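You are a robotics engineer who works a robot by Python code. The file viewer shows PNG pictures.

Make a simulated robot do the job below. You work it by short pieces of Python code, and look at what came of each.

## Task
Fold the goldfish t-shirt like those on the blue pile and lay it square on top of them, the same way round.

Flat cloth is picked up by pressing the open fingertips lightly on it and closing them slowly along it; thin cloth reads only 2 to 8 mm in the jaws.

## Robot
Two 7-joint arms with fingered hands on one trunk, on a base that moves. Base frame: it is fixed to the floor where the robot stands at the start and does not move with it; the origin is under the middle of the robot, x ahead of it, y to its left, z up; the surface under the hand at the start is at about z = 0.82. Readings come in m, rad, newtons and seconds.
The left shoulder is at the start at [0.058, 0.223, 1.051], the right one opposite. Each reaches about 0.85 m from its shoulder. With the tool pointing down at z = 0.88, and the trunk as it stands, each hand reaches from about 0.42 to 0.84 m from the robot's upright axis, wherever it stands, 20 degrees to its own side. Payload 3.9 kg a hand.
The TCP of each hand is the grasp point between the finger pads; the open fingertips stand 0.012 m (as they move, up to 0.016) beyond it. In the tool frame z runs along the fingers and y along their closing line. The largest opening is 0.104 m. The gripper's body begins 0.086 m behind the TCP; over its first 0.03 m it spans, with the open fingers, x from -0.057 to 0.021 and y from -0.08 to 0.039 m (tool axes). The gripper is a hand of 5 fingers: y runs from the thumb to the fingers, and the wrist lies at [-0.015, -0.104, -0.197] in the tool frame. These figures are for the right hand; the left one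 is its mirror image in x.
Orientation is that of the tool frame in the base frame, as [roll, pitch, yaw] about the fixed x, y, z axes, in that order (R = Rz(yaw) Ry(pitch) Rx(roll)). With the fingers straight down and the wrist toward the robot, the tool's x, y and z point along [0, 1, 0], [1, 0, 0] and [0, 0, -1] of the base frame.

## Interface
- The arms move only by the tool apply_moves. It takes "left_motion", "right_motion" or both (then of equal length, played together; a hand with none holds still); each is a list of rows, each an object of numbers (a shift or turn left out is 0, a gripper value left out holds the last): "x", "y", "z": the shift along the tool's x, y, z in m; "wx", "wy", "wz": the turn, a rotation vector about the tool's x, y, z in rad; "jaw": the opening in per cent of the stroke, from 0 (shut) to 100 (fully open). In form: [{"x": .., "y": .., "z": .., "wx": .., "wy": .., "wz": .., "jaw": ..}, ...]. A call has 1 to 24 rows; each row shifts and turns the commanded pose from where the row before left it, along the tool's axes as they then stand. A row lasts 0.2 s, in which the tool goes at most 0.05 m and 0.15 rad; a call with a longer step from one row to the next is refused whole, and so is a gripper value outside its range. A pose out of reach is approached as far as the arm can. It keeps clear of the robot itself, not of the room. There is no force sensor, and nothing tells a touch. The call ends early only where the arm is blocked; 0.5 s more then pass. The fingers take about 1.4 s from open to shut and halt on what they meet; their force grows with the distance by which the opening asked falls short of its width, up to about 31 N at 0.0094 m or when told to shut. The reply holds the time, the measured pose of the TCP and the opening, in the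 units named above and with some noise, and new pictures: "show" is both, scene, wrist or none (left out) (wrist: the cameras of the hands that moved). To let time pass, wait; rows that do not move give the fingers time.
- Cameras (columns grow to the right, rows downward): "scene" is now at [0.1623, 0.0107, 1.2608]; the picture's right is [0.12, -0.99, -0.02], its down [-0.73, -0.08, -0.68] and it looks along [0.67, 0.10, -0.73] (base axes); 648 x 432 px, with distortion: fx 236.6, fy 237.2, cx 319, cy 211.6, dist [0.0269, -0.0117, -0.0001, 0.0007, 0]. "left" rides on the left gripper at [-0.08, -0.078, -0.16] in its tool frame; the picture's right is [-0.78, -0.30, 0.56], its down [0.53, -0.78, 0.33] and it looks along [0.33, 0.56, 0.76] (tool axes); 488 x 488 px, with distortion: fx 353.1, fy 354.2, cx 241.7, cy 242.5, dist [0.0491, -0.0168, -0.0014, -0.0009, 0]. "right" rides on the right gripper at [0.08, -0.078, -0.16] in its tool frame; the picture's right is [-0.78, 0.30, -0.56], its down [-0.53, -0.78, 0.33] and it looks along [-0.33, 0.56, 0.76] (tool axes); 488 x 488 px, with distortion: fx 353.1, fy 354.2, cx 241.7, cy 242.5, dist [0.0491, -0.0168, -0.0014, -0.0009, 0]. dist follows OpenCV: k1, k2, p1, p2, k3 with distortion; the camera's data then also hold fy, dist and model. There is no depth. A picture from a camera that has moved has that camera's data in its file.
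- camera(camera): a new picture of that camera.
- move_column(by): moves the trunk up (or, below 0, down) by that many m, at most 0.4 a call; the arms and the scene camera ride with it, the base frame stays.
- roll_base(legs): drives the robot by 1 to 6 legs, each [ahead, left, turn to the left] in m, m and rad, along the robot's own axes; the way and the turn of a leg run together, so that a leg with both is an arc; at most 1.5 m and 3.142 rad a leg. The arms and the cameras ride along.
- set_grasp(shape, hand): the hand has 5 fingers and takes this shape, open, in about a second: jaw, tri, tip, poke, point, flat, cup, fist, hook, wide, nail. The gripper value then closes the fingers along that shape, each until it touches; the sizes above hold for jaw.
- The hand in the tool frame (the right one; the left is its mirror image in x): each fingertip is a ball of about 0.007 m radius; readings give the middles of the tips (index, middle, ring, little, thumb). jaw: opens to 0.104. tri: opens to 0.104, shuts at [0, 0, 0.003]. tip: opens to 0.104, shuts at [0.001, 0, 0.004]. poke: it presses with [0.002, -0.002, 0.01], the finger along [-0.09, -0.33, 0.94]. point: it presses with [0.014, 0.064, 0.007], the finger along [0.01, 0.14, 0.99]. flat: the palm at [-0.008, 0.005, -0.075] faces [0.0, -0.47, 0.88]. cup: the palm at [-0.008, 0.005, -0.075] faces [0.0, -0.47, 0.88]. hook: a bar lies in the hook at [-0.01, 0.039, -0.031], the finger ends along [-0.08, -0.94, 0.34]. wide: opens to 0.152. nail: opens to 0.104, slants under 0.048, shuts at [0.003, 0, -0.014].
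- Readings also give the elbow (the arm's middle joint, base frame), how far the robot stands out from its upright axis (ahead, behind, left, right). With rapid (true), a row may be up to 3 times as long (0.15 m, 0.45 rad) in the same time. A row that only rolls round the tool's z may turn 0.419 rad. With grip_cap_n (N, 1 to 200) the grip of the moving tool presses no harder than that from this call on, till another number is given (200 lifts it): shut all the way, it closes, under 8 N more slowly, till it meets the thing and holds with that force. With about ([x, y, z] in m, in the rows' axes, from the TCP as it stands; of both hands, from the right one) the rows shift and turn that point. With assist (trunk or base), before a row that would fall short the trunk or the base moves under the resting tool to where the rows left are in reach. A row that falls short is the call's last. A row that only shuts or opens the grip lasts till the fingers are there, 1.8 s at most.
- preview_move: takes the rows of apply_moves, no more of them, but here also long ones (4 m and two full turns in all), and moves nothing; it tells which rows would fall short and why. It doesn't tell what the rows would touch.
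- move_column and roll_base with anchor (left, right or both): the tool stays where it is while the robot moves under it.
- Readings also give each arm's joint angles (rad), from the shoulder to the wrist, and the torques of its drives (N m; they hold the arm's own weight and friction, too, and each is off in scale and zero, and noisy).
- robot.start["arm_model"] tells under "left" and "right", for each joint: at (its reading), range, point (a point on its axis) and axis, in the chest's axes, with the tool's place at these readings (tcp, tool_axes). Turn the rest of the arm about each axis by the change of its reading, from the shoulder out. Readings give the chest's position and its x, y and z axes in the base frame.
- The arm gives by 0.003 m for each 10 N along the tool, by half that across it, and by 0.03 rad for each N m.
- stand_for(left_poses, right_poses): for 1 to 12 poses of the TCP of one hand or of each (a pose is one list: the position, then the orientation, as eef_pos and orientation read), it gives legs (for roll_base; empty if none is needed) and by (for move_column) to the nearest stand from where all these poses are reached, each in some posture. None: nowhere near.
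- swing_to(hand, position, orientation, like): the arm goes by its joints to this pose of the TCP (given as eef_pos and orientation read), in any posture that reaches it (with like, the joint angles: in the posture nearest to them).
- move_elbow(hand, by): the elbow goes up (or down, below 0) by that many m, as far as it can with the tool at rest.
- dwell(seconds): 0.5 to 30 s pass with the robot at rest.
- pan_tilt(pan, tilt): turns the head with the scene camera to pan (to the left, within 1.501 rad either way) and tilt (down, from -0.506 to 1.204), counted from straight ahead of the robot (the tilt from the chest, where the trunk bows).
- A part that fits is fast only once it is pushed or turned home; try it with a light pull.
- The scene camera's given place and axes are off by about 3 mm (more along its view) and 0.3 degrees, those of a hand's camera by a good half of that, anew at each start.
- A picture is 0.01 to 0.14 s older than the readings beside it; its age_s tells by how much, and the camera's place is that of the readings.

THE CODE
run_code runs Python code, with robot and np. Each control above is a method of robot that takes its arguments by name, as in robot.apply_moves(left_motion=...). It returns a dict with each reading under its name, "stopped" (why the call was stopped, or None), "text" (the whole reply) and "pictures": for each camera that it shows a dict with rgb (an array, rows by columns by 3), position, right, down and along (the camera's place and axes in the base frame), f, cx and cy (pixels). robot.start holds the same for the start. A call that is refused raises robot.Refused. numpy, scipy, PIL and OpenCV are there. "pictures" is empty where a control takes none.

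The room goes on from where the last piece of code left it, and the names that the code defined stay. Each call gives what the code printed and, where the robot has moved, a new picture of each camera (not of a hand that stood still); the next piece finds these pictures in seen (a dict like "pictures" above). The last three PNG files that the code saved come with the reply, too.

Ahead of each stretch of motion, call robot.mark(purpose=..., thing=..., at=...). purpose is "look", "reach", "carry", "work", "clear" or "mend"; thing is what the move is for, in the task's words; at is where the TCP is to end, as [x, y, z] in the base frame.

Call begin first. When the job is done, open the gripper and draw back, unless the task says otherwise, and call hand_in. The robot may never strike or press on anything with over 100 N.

Request:
begin()

```text
The code runs in /workdir/runs/start0.
time_s: 0.0
left_eef_pos: [0.4273, 0.2286, 1.1008]
left_orientation: [-3.139, 0.0, 1.569]
left_grip_width: 0.1036
left_shape: jaw
left_fingertips: [[-0.006, 0.0581, 0.0038], [0.0111, 0.0595, 0.0036], [0.0281, 0.0597, 0.0], [0.0429, 0.0566, -0.0186], [-0.0005, -0.0593, 0.001]]
left_joint angles: [1.913, 0.887, -0.841, 2.046, 1.456, -2.011, 1.025]
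left_joint torques: [10.9, -1.2, 4.63, -1.75, -0.67, 0.36, 0.11]
left_elbow: [0.2691, 0.4685, 1.1055]
right_eef_pos: [0.4449, -0.2357, 1.1116]
right_orientation: [-3.141, -0.001, 1.569]
right_grip_width: 0.1035
right_shape: jaw
right_fingertips: [[0.0055, 0.0584, 0.0026], [-0.0111, 0.0593, 0.004], [-0.0283, 0.0591, -0.0002], [-0.0428, 0.0573, -0.0186], [-0.0002, -0.0593, 0.0022]]
right_joint angles: [1.922, 0.869, -0.843, 1.962, -1.721, 2.011, -2.19]
right_joint torques: [8.49, -1.75, 4.24, -1.26, -0.47, -0.36, 0.1]
right_elbow: [0.2734, -0.4644, 1.1048]
trunk travel left (down, up): [-0.175, 0.216]
robot x, y, heading: [0.0011, 0.0021, -0.003]
stands out: [0.521, 0.424, 0.546, 0.543]
chest position: [0.0207, 0.0009, 1.056]
chest axes: [[0.9858, 0.0, -0.1681], [0.0, 1.0, 0.0], [0.1681, 0.0, 0.9858]]
head pan, tilt: [0.124, 0.654]
at 0 s; pictures: scene, right, left
```

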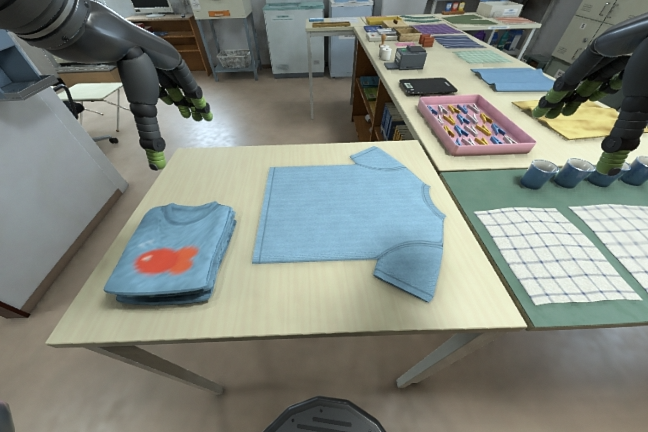

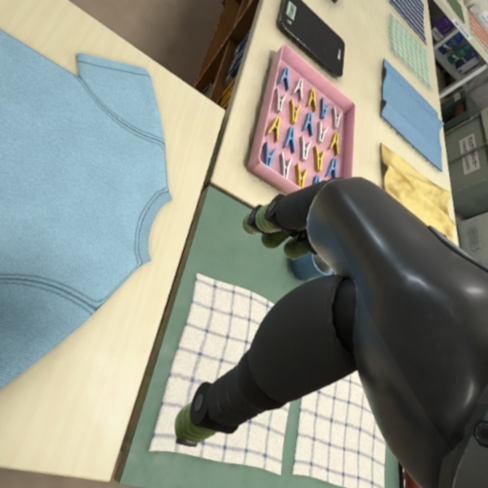

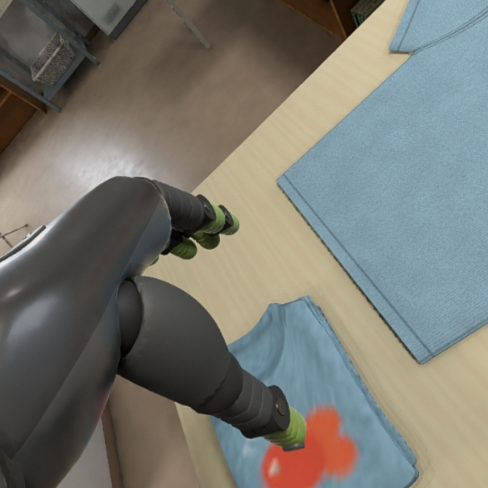

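```python
import cv2, numpy as np
from PIL import Image
S=robot.start
print(S.keys())
for k,p in S['pictures'].items():
    print(k,{a:(b if a!='rgb' else b.shape) for a,b in p.items()})
print(S['arm_model'])
p=S['pictures']['scene']
Image.fromarray(p['rgb']).resize((1944,1296),Image.LANCZOS).save('scene0.png')
Image.fromarray(p['rgb'][180:330,80:260]).resize((1080,900),Image.LANCZOS).save('pile0.png')
```

```text
dict_keys(['stopped', 'text', 'time_s', 'left_eef_pos', 'left_orientation', 'left_grip_width', 'left_shape', 'left_fingertips', 'left_joint angles', 'left_joint torques', 'left_elbow', 'right_eef_pos', 'right_orientation', 'right_grip_width', 'right_shape', 'right_fingertips', 'right_joint angles', 'right_joint torques', 'right_elbow', 'trunk travel left (down, up)', 'robot x, y, heading', 'stands out', 'chest position', 'chest axes', 'head pan, tilt', 'pictures', 'arm_model'])
scene {'position': array([0.1623, 0.0107, 1.2608]), 'right': array([ 0.1216, -0.9924, -0.0207]), 'down': array([-0.7288, -0.0751, -0.6806]), 'along': array([ 0.6739,  0.0979, -0.7323]), 'f': 236.6, 'cx': 319.0, 'cy': 211.6, 'fy': 237.2, 'dist': array([ 0.0269, -0.0117, -0.0001,  0.0007,  0.    ]), 'model': 'radial', 'age_s': 0.034, 'rgb': (432, 648, 3)}
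right {'position': array([ 0.368 , -0.1563,  1.272 ]), 'right': array([ 0.2981, -0.7764,  0.5553]), 'down': array([-0.7768, -0.5354, -0.3317]), 'along': array([ 0.5548, -0.3324, -0.7626]), 'f': 353.1, 'cx': 241.7, 'cy': 242.5, 'fy': 354.2, 'dist': array([ 0.0491, -0.0168, -0.0014, -0.0009,  0.    ]), 'model': 'radial', 'age_s': 0.032, 'rgb': (488, 488, 3)}
left {'position': array([0.3505, 0.1489, 1.2602]), 'right': array([-0.2963, -0.7764, -0.5562]), 'down': array([-0.7771,  0.5345, -0.3323]), 'along': array([ 0.5553,  0.3339, -0.7617]), 'f': 353.1, 'cx': 241.7, 'cy': 242.5, 'fy': 354.2, 'dist': array([ 0.0491, -0.0168, -0.0014, -0.0009,  0.    ]), 'model': 'radial', 'age_s': 0.04, 'rgb': (488, 488, 3)}
{'left': {'at': [1.91218, 0.8868, -0.84073, 2.04553, 1.45543, -2.01097, 1.02468], 'range': [[-1.15192, 2.96706], [-0.40143, 2.56563], [-2.56563, 2.56563], [0.03491, 2.51327], [-2.86234, 2.86234], [-2.00713, 2.00713], [-3.00197, 3.00197]], 'point': [[0.0382, 0.1535, 0.0004], [0.0382, 0.223, 0.0004], [0.0967, 0.2992, 0.0213], [0.2396, 0.4676, 0.0865], [0.2543, 0.4022, 0.1592], [0.2568, 0.2433, 0.2896], [0.2968, 0.2433, 0.2518]], 'axis': [[0.0, -1.0, 0.0], [-0.3363, 0.0, 0.9417], [-0.595, -0.7751, -0.2125], [0.7374, -0.4214, -0.5279], [-0.0123, 0.7731, -0.6342], [-0.586, -0.5195, -0.6219], [-0.7278, -0.0001, 0.6858]], 'slides': [False, False, False, False, False, False, False], 'tcp': [0.393, 0.2283, 0.1127], 'tool_axes': [[-0.0001, 1.0, 0.0], [0.9857, 0.0001, 0.1685], [0.1685, 0.0, -0.9857]]}, 'right': {'at': [1.92248, 0.86882, -0.84264, 1.96262, -1.72107, 2.01044, -2.18969], 'range': [[-1.15192, 2.96706], [-0.40143, 2.56563], [-2.56563, 2.56563], [0.03491, 2.51327], [-2.86234, 2.86234], [-2.00713, 2.00713], [-3.00197, 3.00197]], 'point': [[0.0382, -0.1535, 0.0004], [0.0382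, -0.2231, 0.0004], [0.0978, -0.2981, 0.0224], [0.2428, -0.4636, 0.09], [0.2612, -0.4027, 0.1656], [0.2715, -0.2511, 0.3042], [0.3115, -0.2511, 0.2665]], 'axis': [[0.0, -1.0, 0.0], [0.3459, 0.0, -0.9383], [0.6059, -0.7636, 0.2234], [-0.735, -0.4297, 0.5246], [0.0502, 0.737, 0.674], [-0.5586, 0.5801, -0.5928], [0.7279, 0.0001, -0.6857]], 'slides': [False, False, False, False, False, False, False], 'tcp': [0.4077, -0.2361, 0.1274], 'tool_axes': [[0.0, 1.0, 0.0001], [0.9857, 0.0, 0.1686], [0.1686, 0.0001, -0.9857]]}}
at 0 s; pictures: scene0.png, pile0.png
```

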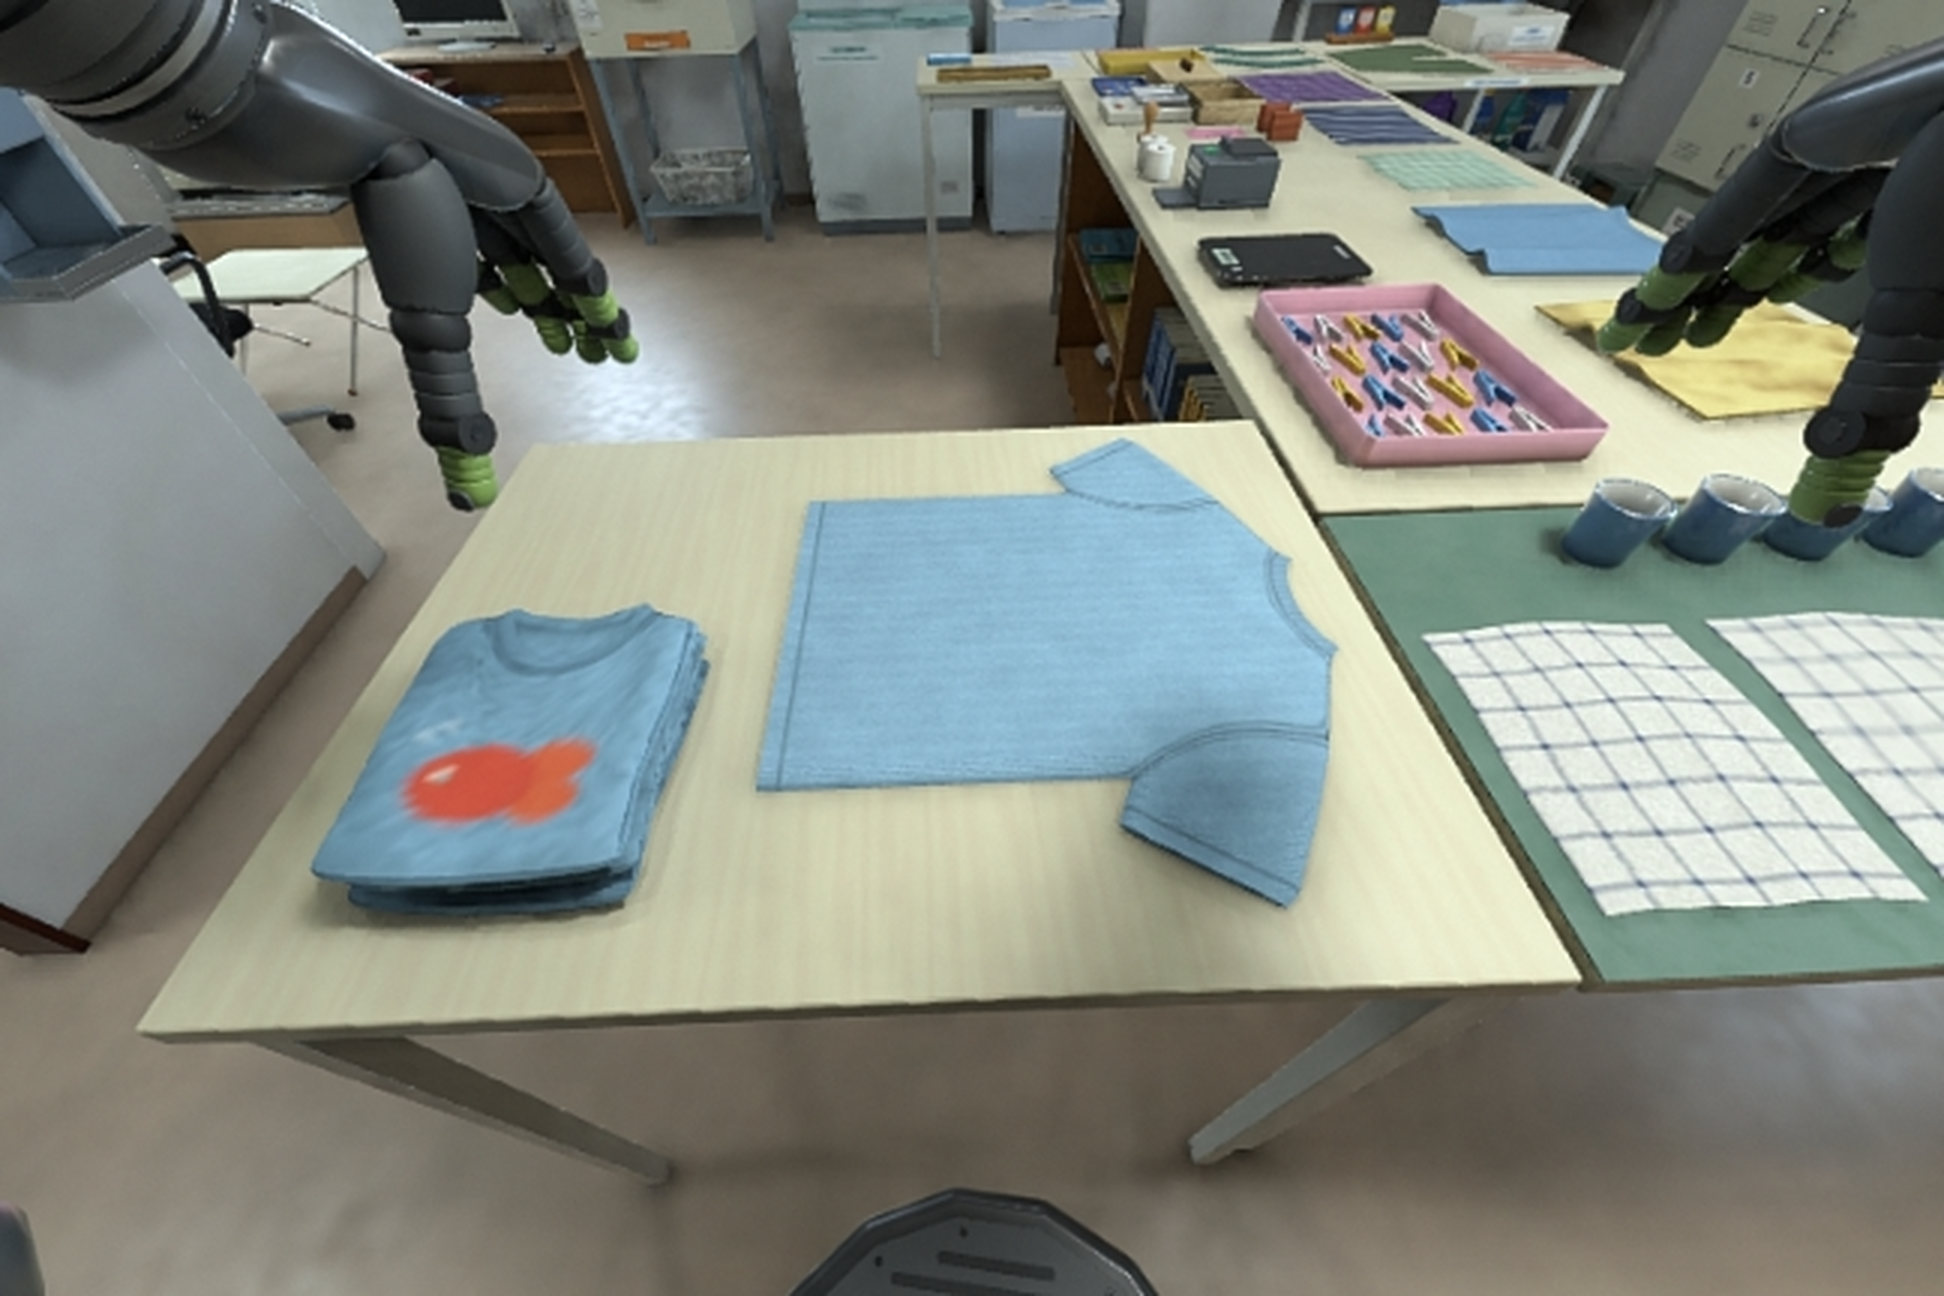

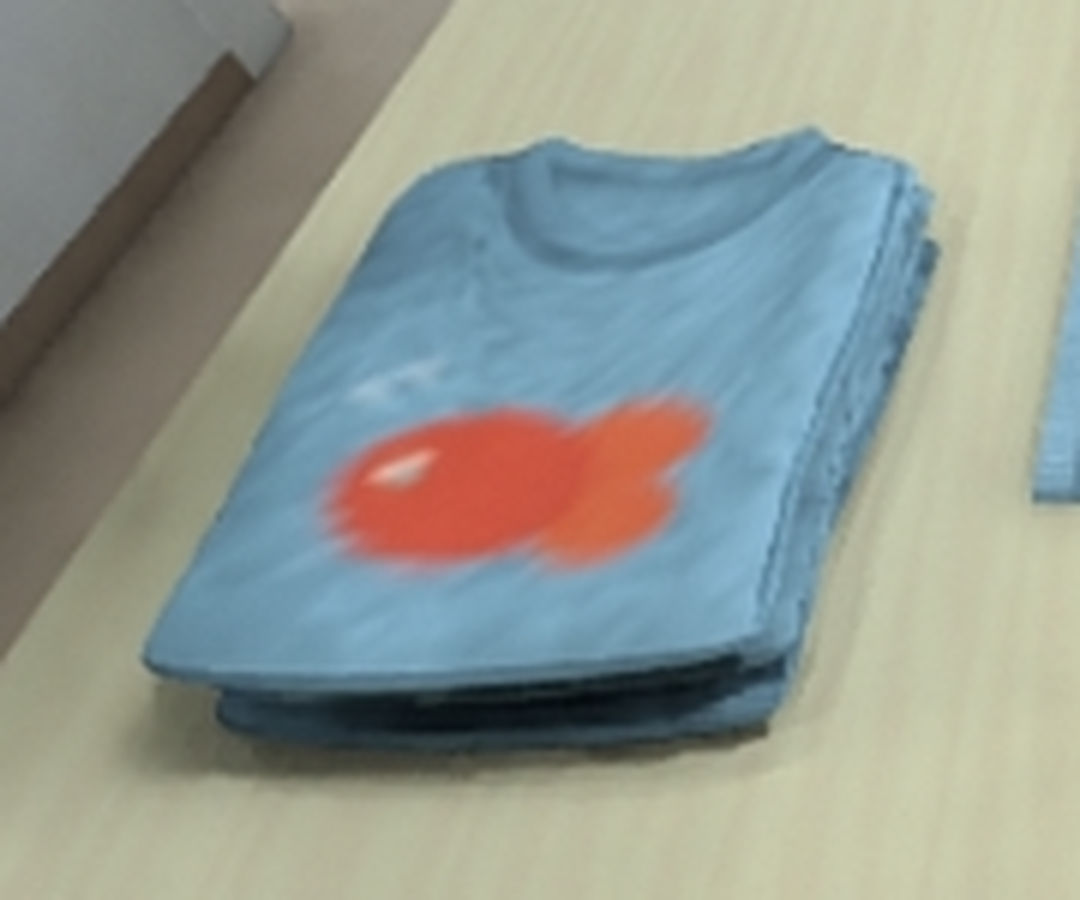

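```python
from scipy.spatial.transform import Rotation as Rot
def Kof(p): return np.array([[p['f'],0,p['cx']],[0,p.get('fy',p['f']),p['cy']],[0,0,1]])
def Rc(p): return np.array([p['right'],p['down'],p['along']])
def ray(p,u,v):
    n=cv2.undistortPoints(np.array([[[u,v]]],float),Kof(p),np.array(p['dist'],float))[0,0]
    d=Rc(p).T@np.array([n[0],n[1],1]); return d/np.linalg.norm(d)
def hit(p,u,v,z):
    d=ray(p,u,v); o=np.array(p['position']); return o+d*(z-o[2])/d[2]
def proj(p,P):
    P=np.atleast_2d(np.array(P,float)); c=(P-np.array(p['position']))@Rc(p).T
    x=c[:,0]/c[:,2]; y=c[:,1]/c[:,2]; k1,k2,p1,p2,k3=p['dist']; r2=x*x+y*y
    s=1+k1*r2+k2*r2**2+k3*r2**3
    xd=x*s+2*p1*x*y+p2*(r2+2*x*x); yd=y*s+p1*(r2+2*y*y)+2*p2*x*y
    uv=np.stack([p['f']*xd+p['cx'],p.get('fy',p['f'])*yd+p['cy']],1)
    uv[(c[:,2]<=0.01)|(r2>4)]=-1e4
    return uv
def tri(obs):
    A=np.zeros((3,3));b=np.zeros(3)
    for p,u,v in obs:
        d=ray(p,u,v);M=np.eye(3)-np.outer(d,d);A+=M;b+=M@np.array(p['position'])
    X=np.linalg.solve(A,b)
    return X,[np.round(proj(p,X)[0]-[u,v],1) for p,u,v in obs]
def topview(p,z,name,xr=(0.25,0.95),yr=(-0.35,0.65),res=0.00075,grid=True,marks=()):
    xs=np.arange(xr[1],xr[0],-res); ys=np.arange(yr[1],yr[0],-res)
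    X,Y=np.meshgrid(xs,ys,indexing='ij')
    uv=proj(p,np.stack([X.ravel(),Y.ravel(),np.full(X.size,z)],1)).astype(np.float32)
    im=cv2.remap(p['rgb'],uv[:,0].reshape(X.shape),uv[:,1].reshape(X.shape),cv2.INTER_CUBIC)
    im=np.ascontiguousarray(im)
    if grid:
        ov=im.copy()
        for x in np.arange(np.ceil(xr[0]/0.05)*0.05,xr[1],0.05):
            r=int(round((xr[1]-x)/res)); cv2.line(ov,(0,r),(im.shape[1],r),(0,0,0),1); cv2.putText(im,'%.2f'%x,(2,r-2),0,0.45,(200,0,0),1);cv2.putText(ov,'%.2f'%x,(2,r-2),0,0.45,(200,0,0),1)
        for y in np.arange(np.ceil(yr[0]/0.05)*0.05,yr[1],0.05):
            c=int(round((yr[1]-y)/res)); cv2.line(ov,(c,0),(c,im.shape[0]),(0,0,0),1); cv2.putText(im,'%.2f'%y,(c+2,12),0,0.45,(200,0,0),1);cv2.putText(ov,'%.2f'%y,(c+2,12),0,0.45,(200,0,0),1)
        im=cv2.addWeighted(im,0.8,ov,0.2,0)
    for m in marks:
        cv2.circle(im,(int(round((yr[1]-m[1])/res)),int(round((xr[1]-m[0])/res))),4,(255,0,0),1)
    if name: Image.fromarray(im).save(name)
    return im
P0=S['pictures']
topview(P0['scene'],0.82,'top_s.png')
Image.fromarray(P0['left']['rgb']).resize((1464,1464),Image.LANCZOS).save('l0.png')
Image.fromarray(P0['right']['rgb']).resize((1464,1464),Image.LANCZOS).save('r0.png')
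```

```text
at 0 s; pictures: top_s.png, l0.png, r0.png
```

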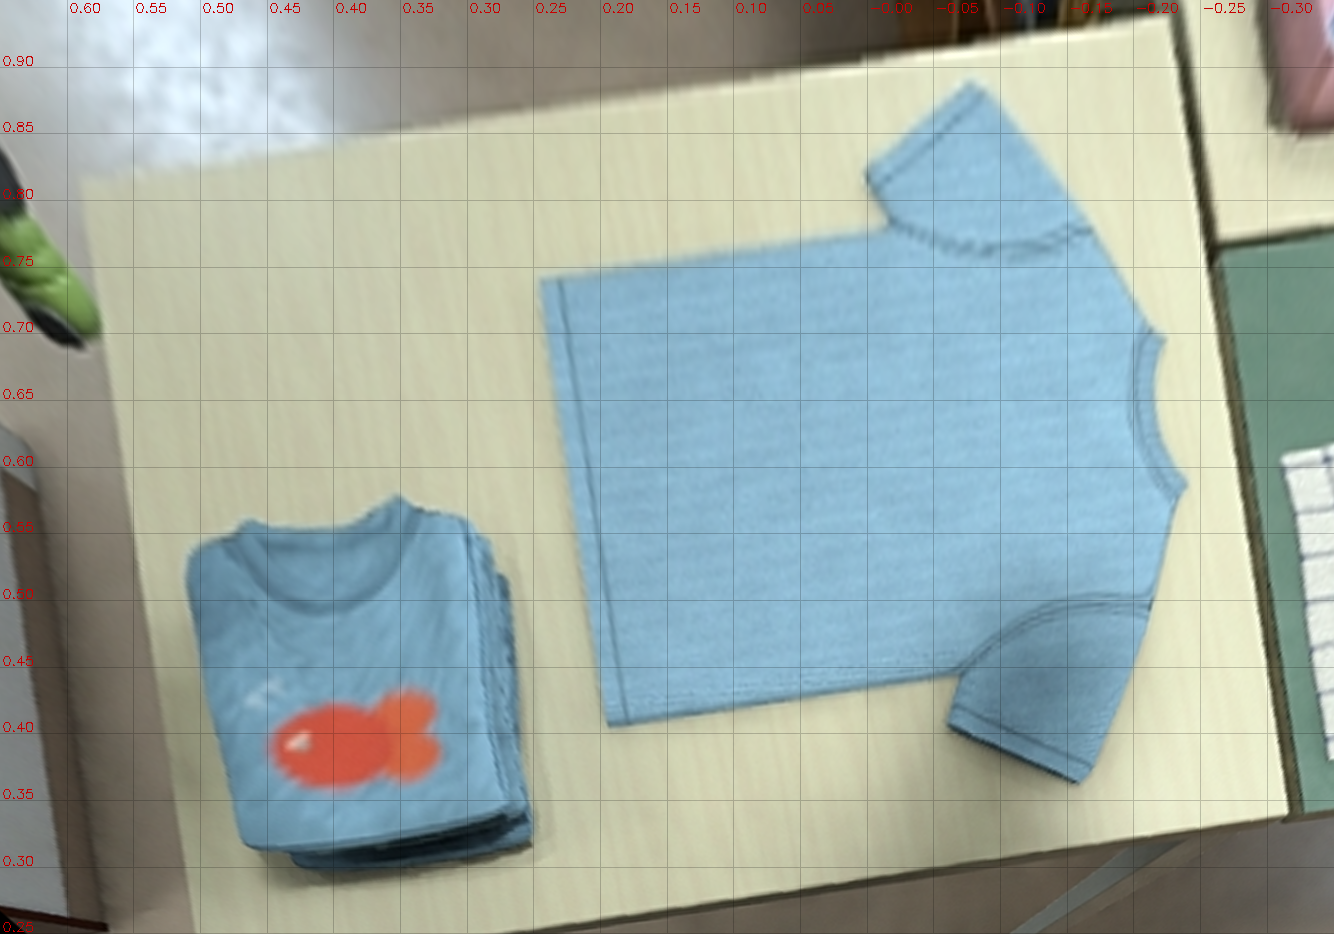

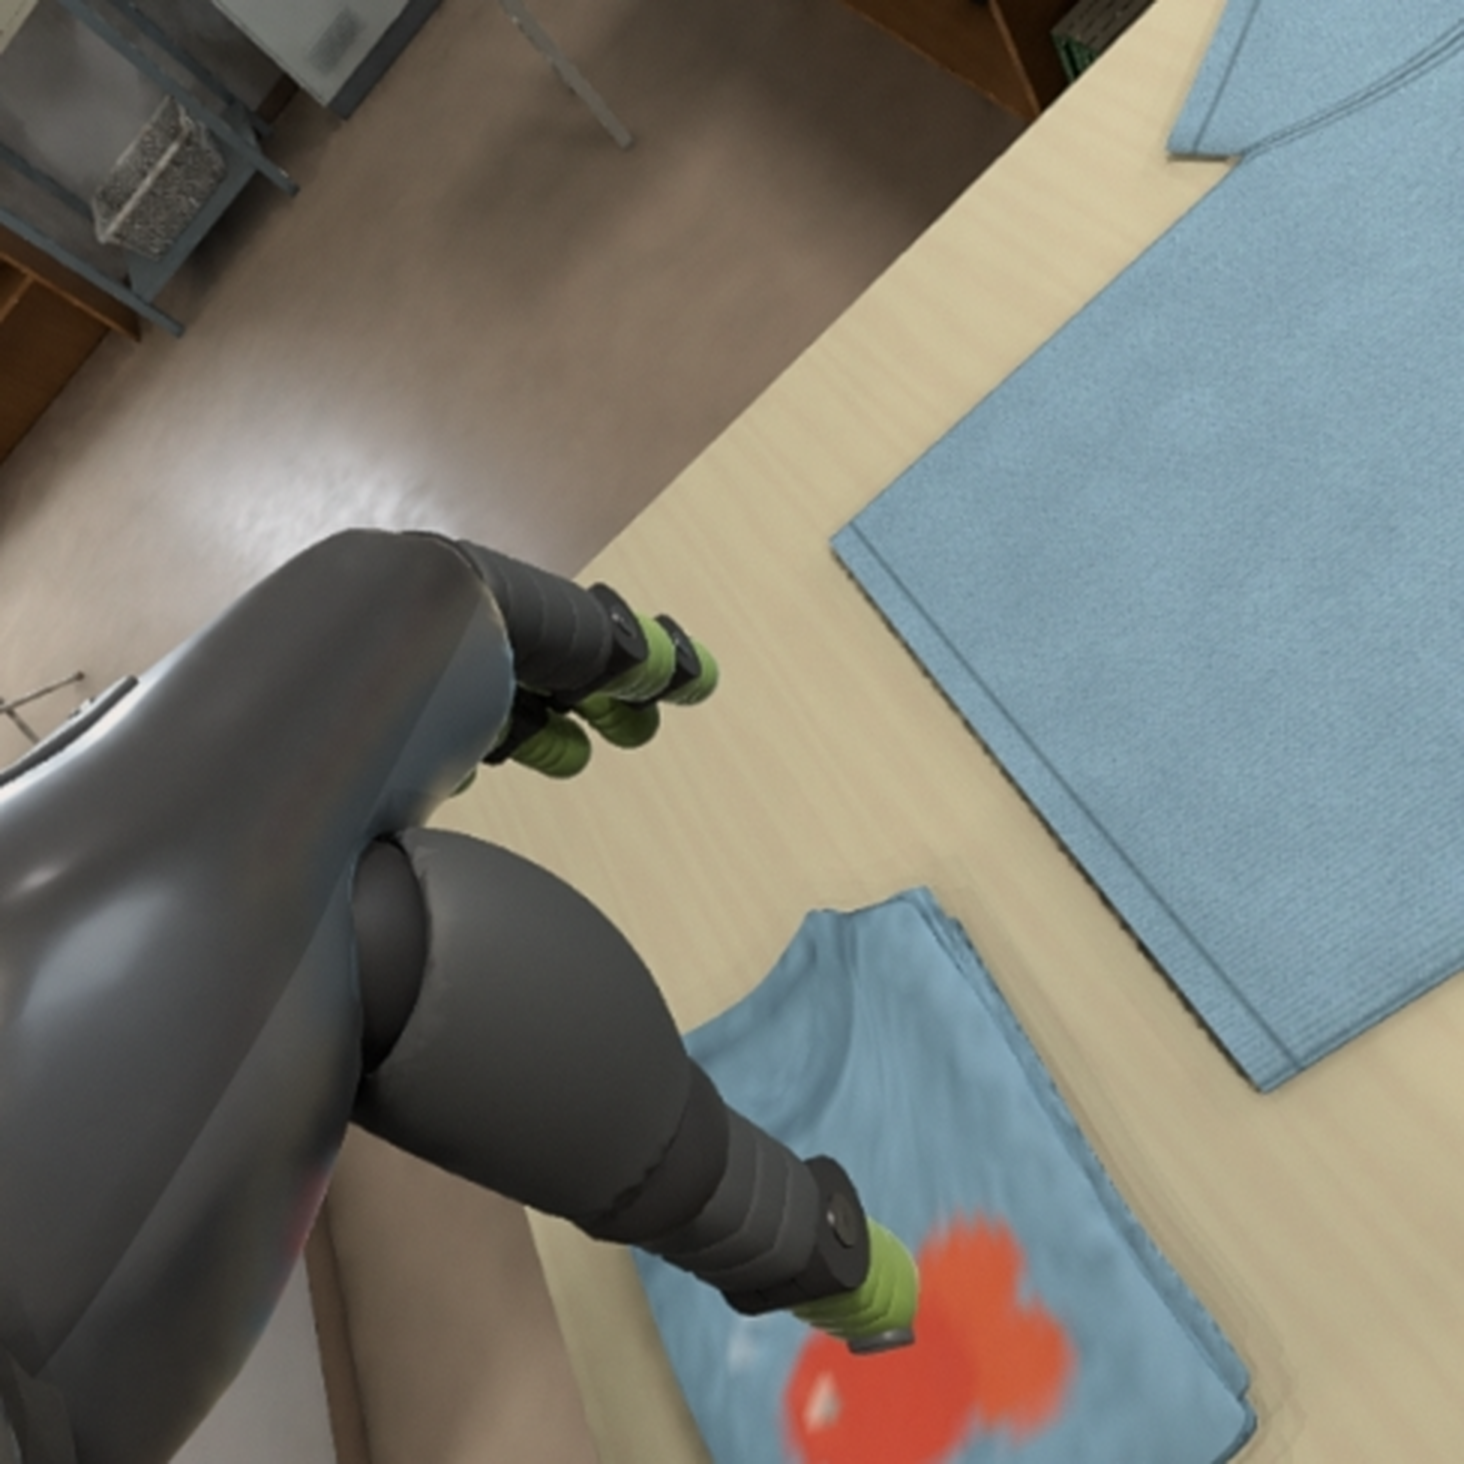

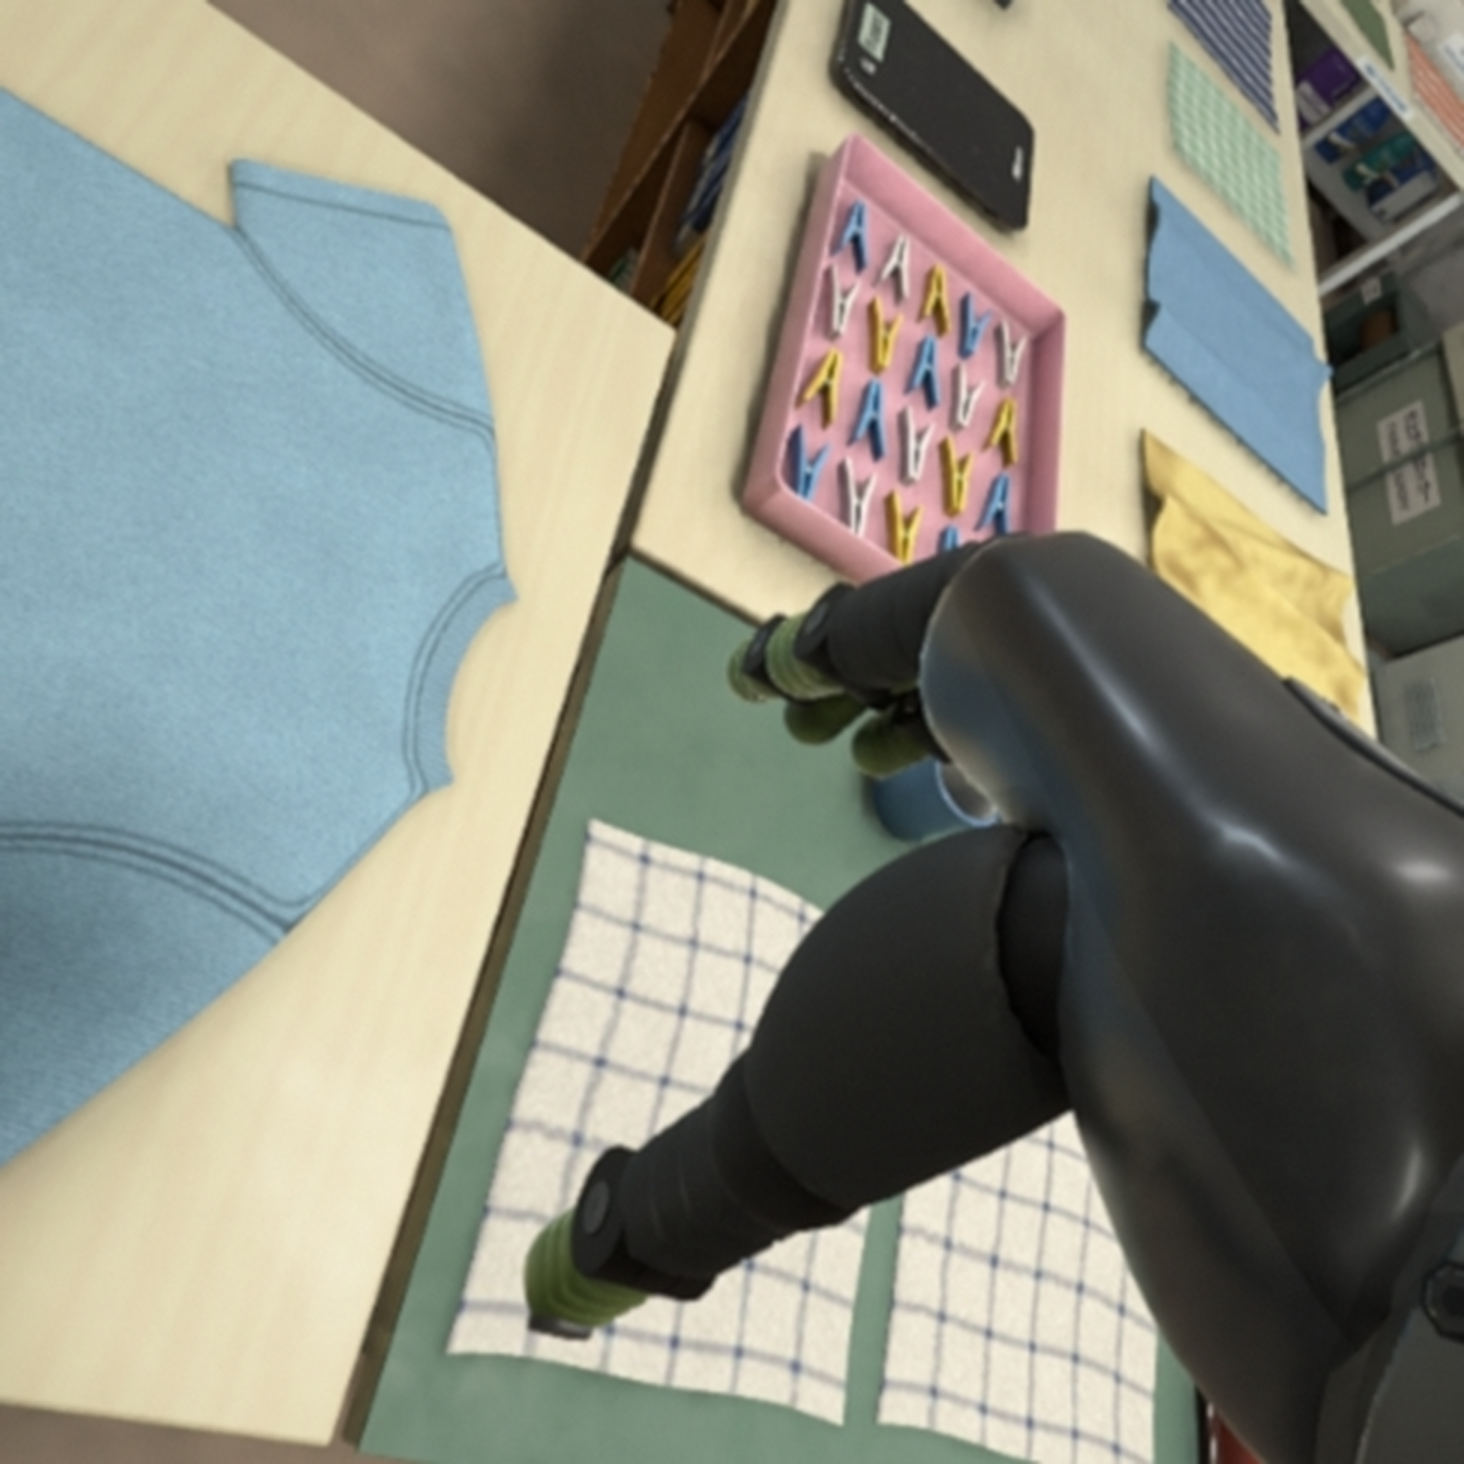

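```python
def d3(U,V): return ((U+.5)/3-.5,(V+.5)/3-.5)
sc,L,R=P0['scene'],P0['left'],P0['right']
pts={'hem far':[(sc,*d3(809,501)),(L,*d3(831,541))],
'hem near':[(sc,*d3(757,790)),(L,*d3(1264,1091))],
'far cuff low':[(sc,*d3(1050,469)),(L,*d3(1169,150)),(R,*d3(232,162))],
'far armpit':[(sc,*d3(1068,492)),(L,*d3(1238,158)),(R,*d3(235,230))],
'neck far':[(sc,*d3(1289,558)),(R,*d3(516,599))],
'neck near':[(sc,*d3(1337,650)),(R,*d3(453,781))],
'table far right':[(sc,*d3(1252,421)),(R,*d3(674,328))],
'table near right':[(sc,*d3(1581,981)),(R,*d3(330,1443))],
'fish eye':[(sc,*d3(440,774)),(L,*d3(822,1402))],
'pile collar R':[(sc,*d3(645,604)),(L,*d3(812,912))],
'pile shoulder R':[(sc,*d3(693,621)),(L,*d3(915,892))],
'tail notch':[(sc,*d3(577,777)),(L,*d3(1020,1297))],
}
for k,o in pts.items():
    X,e=tri(o); print(k,np.round(X,4),e)
a=topview(sc,0.865,None,xr=(0.25,0.62),yr=(0.2,0.56),res=0.0005)
b=topview(L,0.865,None,xr=(0.25,0.62),yr=(0.2,0.56),res=0.0005)
Image.fromarray(np.hstack([a,b])).save('pile_top.png')
```

```text
hem far [0.7269 0.2411 0.83  ] [array([-0.2,  0.1]), array([ 0. , -0.3])]
hem near [0.4071 0.1961 0.816 ] [array([-0.6,  0.2]), array([ 0.5, -1. ])]
far cuff low [0.8038 0.0028 0.8278] [array([-0.6,  0.9]), array([ 0.8, -2. ]), array([ 0.2, -1. ])]
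far armpit [ 0.7772 -0.0165  0.8199] [array([-0.9,  0.7]), array([ 1.4, -1.6]), array([ 0.7, -0.9])]
neck far [ 0.6795 -0.2159  0.8335] [array([0.2, 0.1]), array([-0.1, -0.4])]
neck near [ 0.5796 -0.2348  0.826 ] [array([-0.7, -0.5]), array([0.4, 1.3])]
table far right [ 0.9171 -0.2192  0.8314] [array([-0.1, -0.2]), array([0. , 0.3])]
table near right [ 0.3407 -0.3122  0.8199] [array([-2.3, -1.2]), array([1.1, 3.1])]
fish eye [0.3667 0.3771 0.8722] [array([ 0.2, -0.1]), array([-0.2,  0.3])]
pile collar R [0.5291 0.3123 0.8716] [array([ 0., -0.]), array([-0.1,  0.1])]
pile shoulder R [0.5132 0.2666 0.8734] [array([-0.1,  0. ]), array([ 0. , -0.1])]
tail notch [0.3741 0.2919 0.8703] [array([-1. ,  0.2]), array([ 0.8, -1.4])]
at 0 s; pictures: pile_top.png
```

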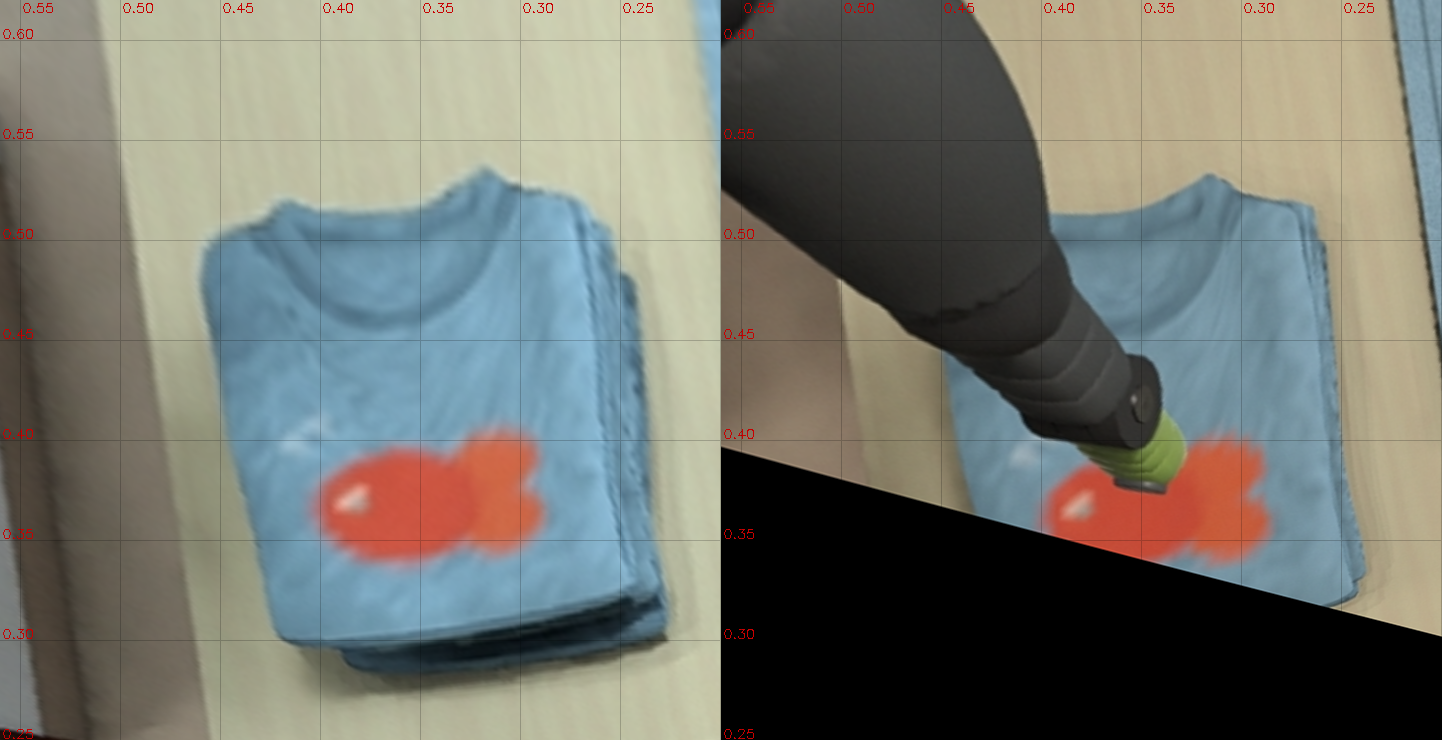

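```python
a=topview(L,0.824,None,xr=(0.3,0.95),yr=(-0.3,0.3),res=0.0007)
b=topview(R,0.824,None,xr=(0.3,0.95),yr=(-0.3,0.3),res=0.0007)
Image.fromarray(np.hstack([a,b])).save('lr_top.png')
sp={'hem far':(809,501),'hem near':(757,790),'far cuff low':(1050,469),'far cuff up':(1125,438),'far armpit':(1068,492),'far sh':(1220,501),'neck far':(1289,558),'neck near':(1337,650),'near sh':(1329,738),'near cuff up':(1288,907),'near cuff low':(1120,825),'near armpit':(1132,777)}
W={k:hit(sc,*d3(*v),0.824) for k,v in sp.items()}
th=np.radians(8.5); U=np.array([np.cos(th),np.sin(th),0]); V=np.array([-np.sin(th),np.cos(th),0]); Z=np.array([0,0,1.])
O=(W['neck far']+W['neck near'])/2
for k,w in W.items(): print(k,np.round(w,3),'u %.3f v %.3f'%((w-O)@U,(w-O)@V))
for k,v in {'tfl':(531,446),'tfr':(1252,421),'tnr':(1581,981),'tnl':(137,1030)}.items():
    w=hit(sc,*d3(*v),0.82); print(k,np.round(w,3),'u %.3f v %.3f'%((w-O)@U,(w-O)@V))
for k,v in {'pile nl':(313,872),'pile nr':(622,862),'pile fr':(692,621),'pile fl':(447,628),'cl':(515,610),'cr':(645,604)}.items():
    w=hit(sc,*d3(*v),0.871); print(k,np.round(w,3),'u %.3f v %.3f'%((w-O)@U,(w-O)@V))
for k,v in {'pile bot nl':(352,905),'pile bot nr':(624,906),'pile bot fr':(708,665)}.items():
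    w=hit(sc,*d3(*v),0.823); print(k,np.round(w,3),'u %.3f v %.3f'%((w-O)@U,(w-O)@V))
print('base front',hit(sc,*d3(960,1188),0.25),hit(sc,*d3(960,1188),0.4),'legs',hit(sc,*d3(660,1180),0),hit(sc,*d3(1200,1160),0))
print('cabinet',hit(sc,*d3(88,945),0),hit(sc,*d3(365,580),0))
print([m for m in dir(robot) if not m.startswith('_')])
```

```text
hem far [0.735 0.244 0.824] u 0.168 v 0.453
hem near [0.403 0.192 0.824] u -0.168 v 0.450
far cuff low [0.815 0.001 0.824] u 0.211 v 0.201
far cuff up [ 0.882 -0.08   0.824] u 0.266 v 0.111
far armpit [ 0.775 -0.019  0.824] u 0.169 v 0.187
far sh [ 0.774 -0.17   0.824] u 0.145 v 0.038
neck far [ 0.692 -0.221  0.824] u 0.056 v -0.000
neck near [ 0.58  -0.237  0.824] u -0.056 v 0.000
near sh [ 0.491 -0.212  0.824] u -0.140 v 0.038
near cuff up [ 0.361 -0.159  0.824] u -0.261 v 0.110
near cuff low [ 0.404 -0.06   0.824] u -0.204 v 0.202
near armpit [ 0.443 -0.069  0.824] u -0.168 v 0.187
tfl [0.81 0.59 0.82] u 0.294 v 0.784
tfr [ 0.936 -0.226  0.82 ] u 0.298 v -0.041
tnr [ 0.339 -0.315  0.82 ] u -0.306 v -0.041
tnl [0.217 0.497 0.82 ] u -0.307 v 0.780
pile nl [0.298 0.412 0.871] u -0.239 v 0.684
pile nr [0.323 0.236 0.871] u -0.241 v 0.506
pile fr [0.515 0.269 0.871] u -0.046 v 0.510
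pile fl [0.489 0.453 0.871] u -0.044 v 0.697
cl [0.513 0.412 0.871] u -0.027 v 0.652
cr [0.53  0.313 0.871] u -0.025 v 0.552
pile bot nl [0.297 0.42  0.823] u -0.239 v 0.692
pile bot nr [0.315 0.249 0.823] u -0.246 v 0.520
pile bot fr [0.512 0.269 0.823] u -0.049 v 0.510
base front [0.25504381 0.04126107 0.25      ] [0.24128087 0.03672589 0.4       ] legs [0.23672723 0.47224431 0.        ] [ 0.35089441 -0.28589504  0.        ]
cabinet [0.43065986 1.61246976 0.        ] [1.36100333 1.76837597 0.        ]
['Refused', 'start']
at 0 s; pictures: lr_top.png
```

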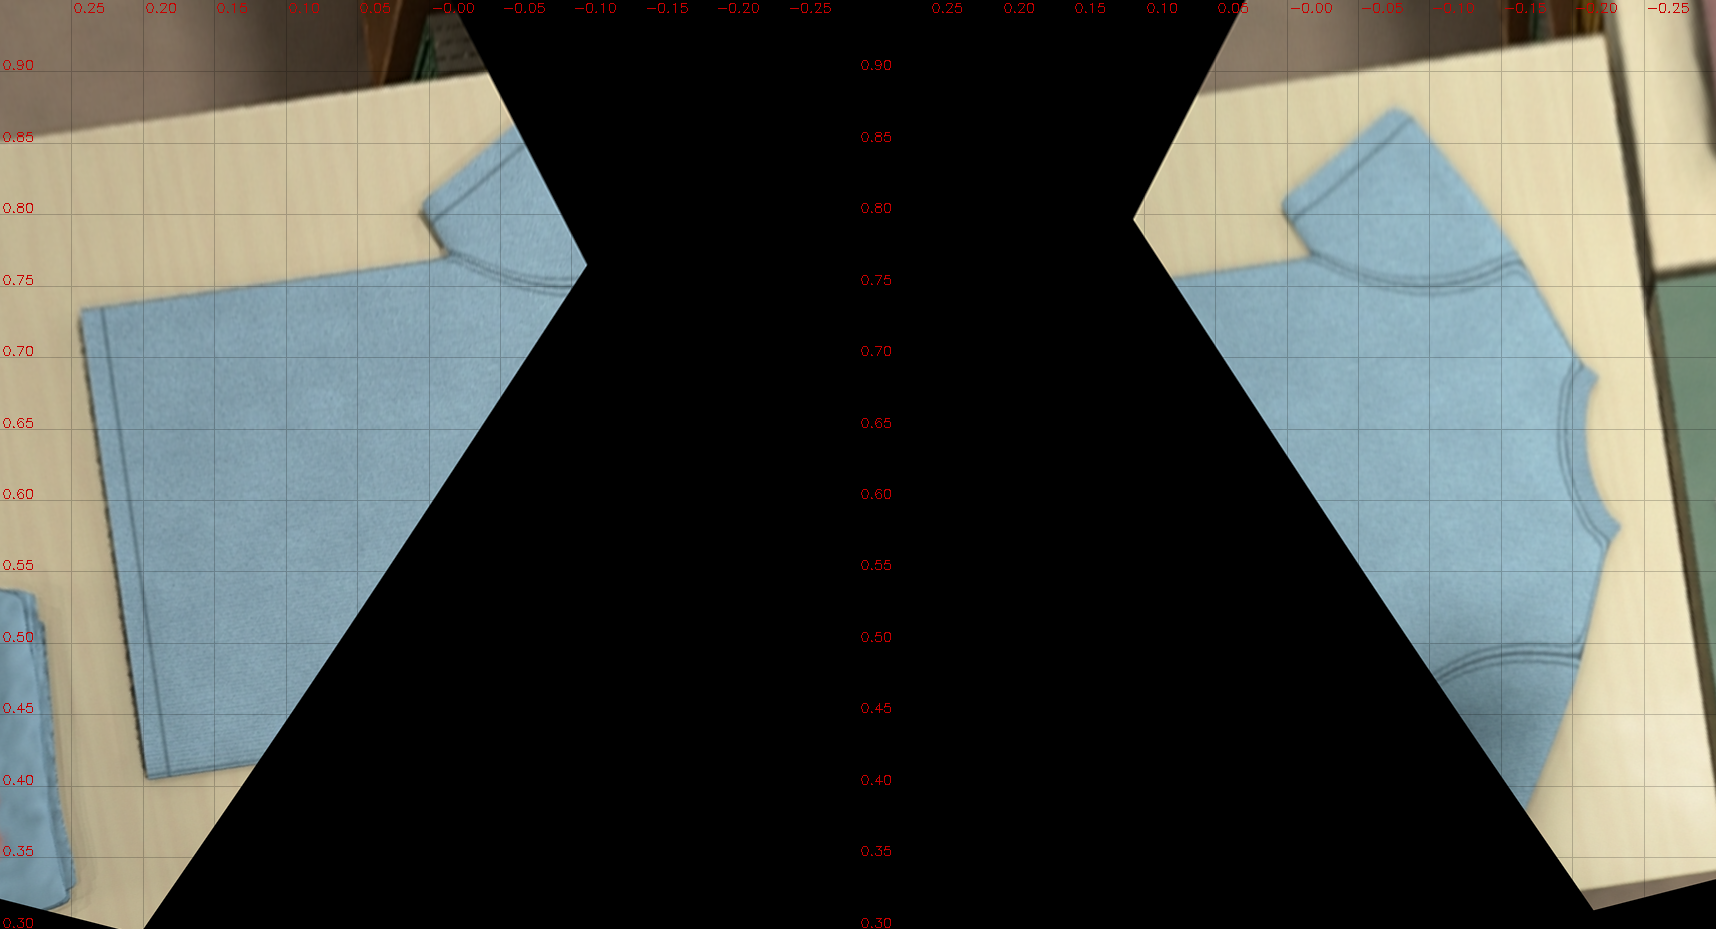

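```python
from scipy.spatial.transform import Slerp
O=np.array([0.634,-0.228,0.0])
def Pw(u,v,z): return O+u*U+v*V+z*Z
def uv(p): p=np.array(p); return np.array([(p-O)@U,(p-O)@V,p[2]])
R0=np.array([[0,1,0],[1,0,0],[0,0,-1.]]).T
def Rt(head=0,pitch=0,roll=0):
    # degrees; heading from the shirt's u axis; pitch>0: fingers point forward; roll>0: fingers point to the left
    return (Rot.from_euler('z',th+np.radians(head))*Rot.from_euler('y',-np.radians(pitch))*Rot.from_euler('x',np.radians(roll))).as_matrix()@R0
def meas(r,h): return np.array(r[h+'_eef_pos']),Rot.from_euler('xyz',r[h+'_orientation']).as_matrix()
cmd={h:meas(S,h) for h in('left','right')}
last=S
def torows(start,poses):
    p,Rm=start; rows=[]
    for q,Q,j in poses:
        d=Rm.T@(q-p); w=Rot.from_matrix(Rm.T@Q).as_rotvec()
        row=dict(x=float(d[0]),y=float(d[1]),z=float(d[2]),wx=float(w[0]),wy=float(w[1]),wz=float(w[2]))
        if j is not None: row['jaw']=float(np.clip(j,0,100))
        rows.append(row); p,Rm=q,Q
    return rows
def ease(n):
    t=np.arange(1,n+1)/n; return 0.5*t+0.5*(0.5-0.5*np.cos(np.pi*t))
def line(a,b,n,j0=None,j1=None,via=None,e=True):
    sl=Slerp([0,1],Rot.from_matrix([a[1],b[1]])); out=[]
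    for t in (ease(n) if e else np.arange(1,n+1)/n):
        t=min(t,1.0)
        p=a[0]*(1-t)+b[0]*t if via is None else (1-t)**2*a[0]+2*t*(1-t)*via+t*t*b[0]
        out.append((p,sl(t).as_matrix(),None if j1 is None else (j1 if j0 is None else j0+(j1-j0)*t)))
    return out
def status(r):
    for h in('left','right'):
        p,Rm=meas(r,h)
        print(h,'uvz',np.round(uv(p),4),'err mm',np.round(1000*(uv(p)-uv(cmd[h][0])),1),'rot',np.round(np.degrees(Rot.from_matrix(Rm@cmd[h][1].T).as_rotvec()),1),'w',r[h+'_grip_width'],'q',r[h+'_joint angles'],'tq',r[h+'_joint torques'])
    print('t',r['time_s'],'stopped',r['stopped'])
def tips(r,h):
    p,Rm=meas(r,h); return np.array([uv(p+Rm@np.array(t)) for t in r[h+'_fingertips']])
def go(left=None,right=None,preview=False,quiet=False,**kw):
    global last
    a={}
    if left is not None: a['left_motion']=torows(cmd['left'],left)
    if right is not None: a['right_motion']=torows(cmd['right'],right)
    if preview:
        r=robot.preview_move(**a); print(r['text']); return r
    r=robot.apply_moves(**a,**kw); last=r
    if left is not None: cmd['left']=left[-1][:2]
    if right is not None: cmd['right']=right[-1][:2]
    if r['stopped'] or 'short' in r['text']: print(r['text'])
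    if not quiet: status(r)
    return r
Lp=[(Pw(-0.15,0.43,0.88),Rt(),45),(Pw(-0.15,0.43,0.835),Rt(),45),(Pw(-0.09,0.43,0.89),Rt(0,-15),0),(Pw(-0.03,0.43,0.85),Rt(0,-35),0)]
Rp=[(Pw(-0.245,0.115,0.88),Rt(),45),(Pw(-0.245,0.115,0.835),Rt(),45),(Pw(-0.09,0.115,0.95),Rt(0,-15),0),(Pw(0.06,0.115,0.85),Rt(0,-35),0)]
go(Lp,Rp,preview=True)
```

```text
right hand would fall short: row 1, 2, 4 (row 1: joint 4 at its end (1 is at the shoulder); short by 0.039 m and 0.017 rad; the last pose is in reach with the trunk moved by -0.1 m; with assist the robot looks for a place from which the rows are in reach)
left fingertips at the last pose, as now bent (base frame): [[0.587, 0.194, 0.815], [0.585, 0.21, 0.814], [0.586, 0.228, 0.817], [0.592, 0.244, 0.834], [0.492, 0.185, 0.883]]
right fingertips at the last pose, as now bent (base frame): [[0.72, -0.093, 0.816], [0.722, -0.11, 0.815], [0.727, -0.126, 0.818], [0.739, -0.139, 0.835], [0.626, -0.113, 0.884]]
at 0 s; pictures: scene
```

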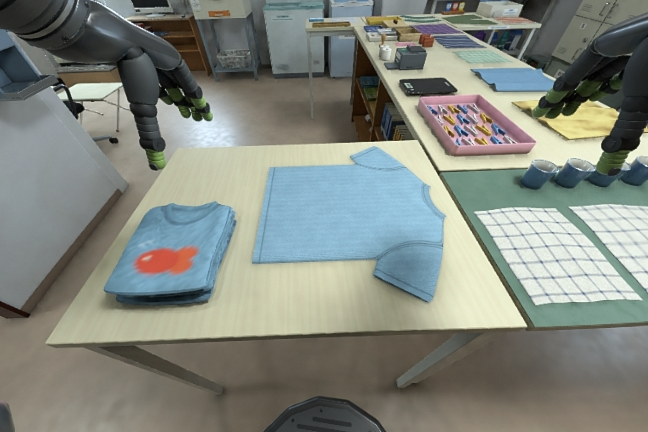

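```python
from scipy.optimize import least_squares
AM=S['arm_model']
def fk(h,q,full=False):
    m=AM[h]; Rm=np.eye(3); t=np.zeros(3); pts=[]
    for i in range(7):
        a=np.array(m['axis'][i]); a/=np.linalg.norm(a); p=np.array(m['point'][i])
        pts.append(Rm@p+t)
        Ri=Rot.from_rotvec(a*(q[i]-m['at'][i])).as_matrix()
        t=t+Rm@(p-Ri@p); Rm=Rm@Ri
    p=Rm@np.array(m['tcp'])+t; Q=Rm@np.array(m['tool_axes']).T
    return (p,Q,np.array(pts)) if full else (p,Q)
for q4 in (0.035,0.3,0.6,1,2,2.3,2.45,2.513):
    q=np.array(AM['right']['at']); q[3]=q4; _,_,pt=fk('right',q,True); print(q4,np.linalg.norm(pt[5]-pt[1]))
def chest(r): return np.array(r['chest position']),np.array(r['chest axes']).T
def ik(h,pose,ch,q0,w=0.02):
    cp,cR=ch; p=cR.T@(pose[0]-cp); Q=cR.T@pose[1]; rg=np.array(AM[h]['range'])
    q0=np.clip(q0,rg[:,0]+1e-3,rg[:,1]-1e-3)
    def f(q):
        a,B=fk(h,q); return np.r_[(a-p)*10,Rot.from_matrix(B@Q.T).as_rotvec()*2,w*(q-q0)]
    s=least_squares(f,q0,bounds=(rg[:,0],rg[:,1]),max_nfev=60)
    a,B,pt=fk(h,s.x,True)
    return s.x,np.linalg.norm(a-p),np.linalg.norm(Rot.from_matrix(B@Q.T).as_rotvec()),cp+cR@pt[3]
def wrist(h,pose): return pose[0]+pose[1]@np.array([-0.015 if h=='right' else 0.015,-0.104,-0.197])
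def shoulder(h,ch): return ch[0]+ch[1]@np.array([0.0382,0.223 if h=='left' else -0.223,0])
ch=chest(S)
for h,Ps in(('left',Lp),('right',Rp)):
    for P in Ps: print(h,np.round(np.linalg.norm(wrist(h,P)-shoulder(h,ch)),3))
def pl(P): return list(map(float,P[0]))+list(map(float,Rot.from_matrix(P[1]).as_euler('xyz')))
print(robot.stand_for(left_poses=[pl(P) for P in Lp],right_poses=[pl(P) for P in Rp])['text'])
Lf=[(Pw(0.15,0.43,0.835),Rt(),45),(Pw(0.03,0.43,0.85),Rt(0,35),0)]
Rf=[(Pw(0.245,0.115,0.835),Rt(),45),(Pw(-0.06,0.115,0.85),Rt(0,35),0)]
print(robot.stand_for(left_poses=[pl(P) for P in Lf],right_poses=[pl(P) for P in Rf])['text'])
for h,Ps in(('left',Lf),('right',Rf)):
    for P in Ps: print(h,np.round(np.linalg.norm(wrist(h,P)-shoulder(h,ch)),3))
```

```text
0.035 0.6306424681536501
0.3 0.6289508124343341
0.6 0.613760501026366
1 0.5722080053582059
2 0.37465668998431717
2.3 0.2947566766524694
2.45 0.2522814309756502
2.513 0.23402901667394843
left 0.265
left 0.264
left 0.378
left 0.508
right 0.221
right 0.22
right 0.445
right 0.657
legs: [[0.15, 0.15, 0.0]]
by: 0.2
legs: [[0.3, 0.075, 0.0]]
by: 0.2
left 0.556
left 0.359
right 0.71
right 0.325
at 0 s; pictures: scene
```

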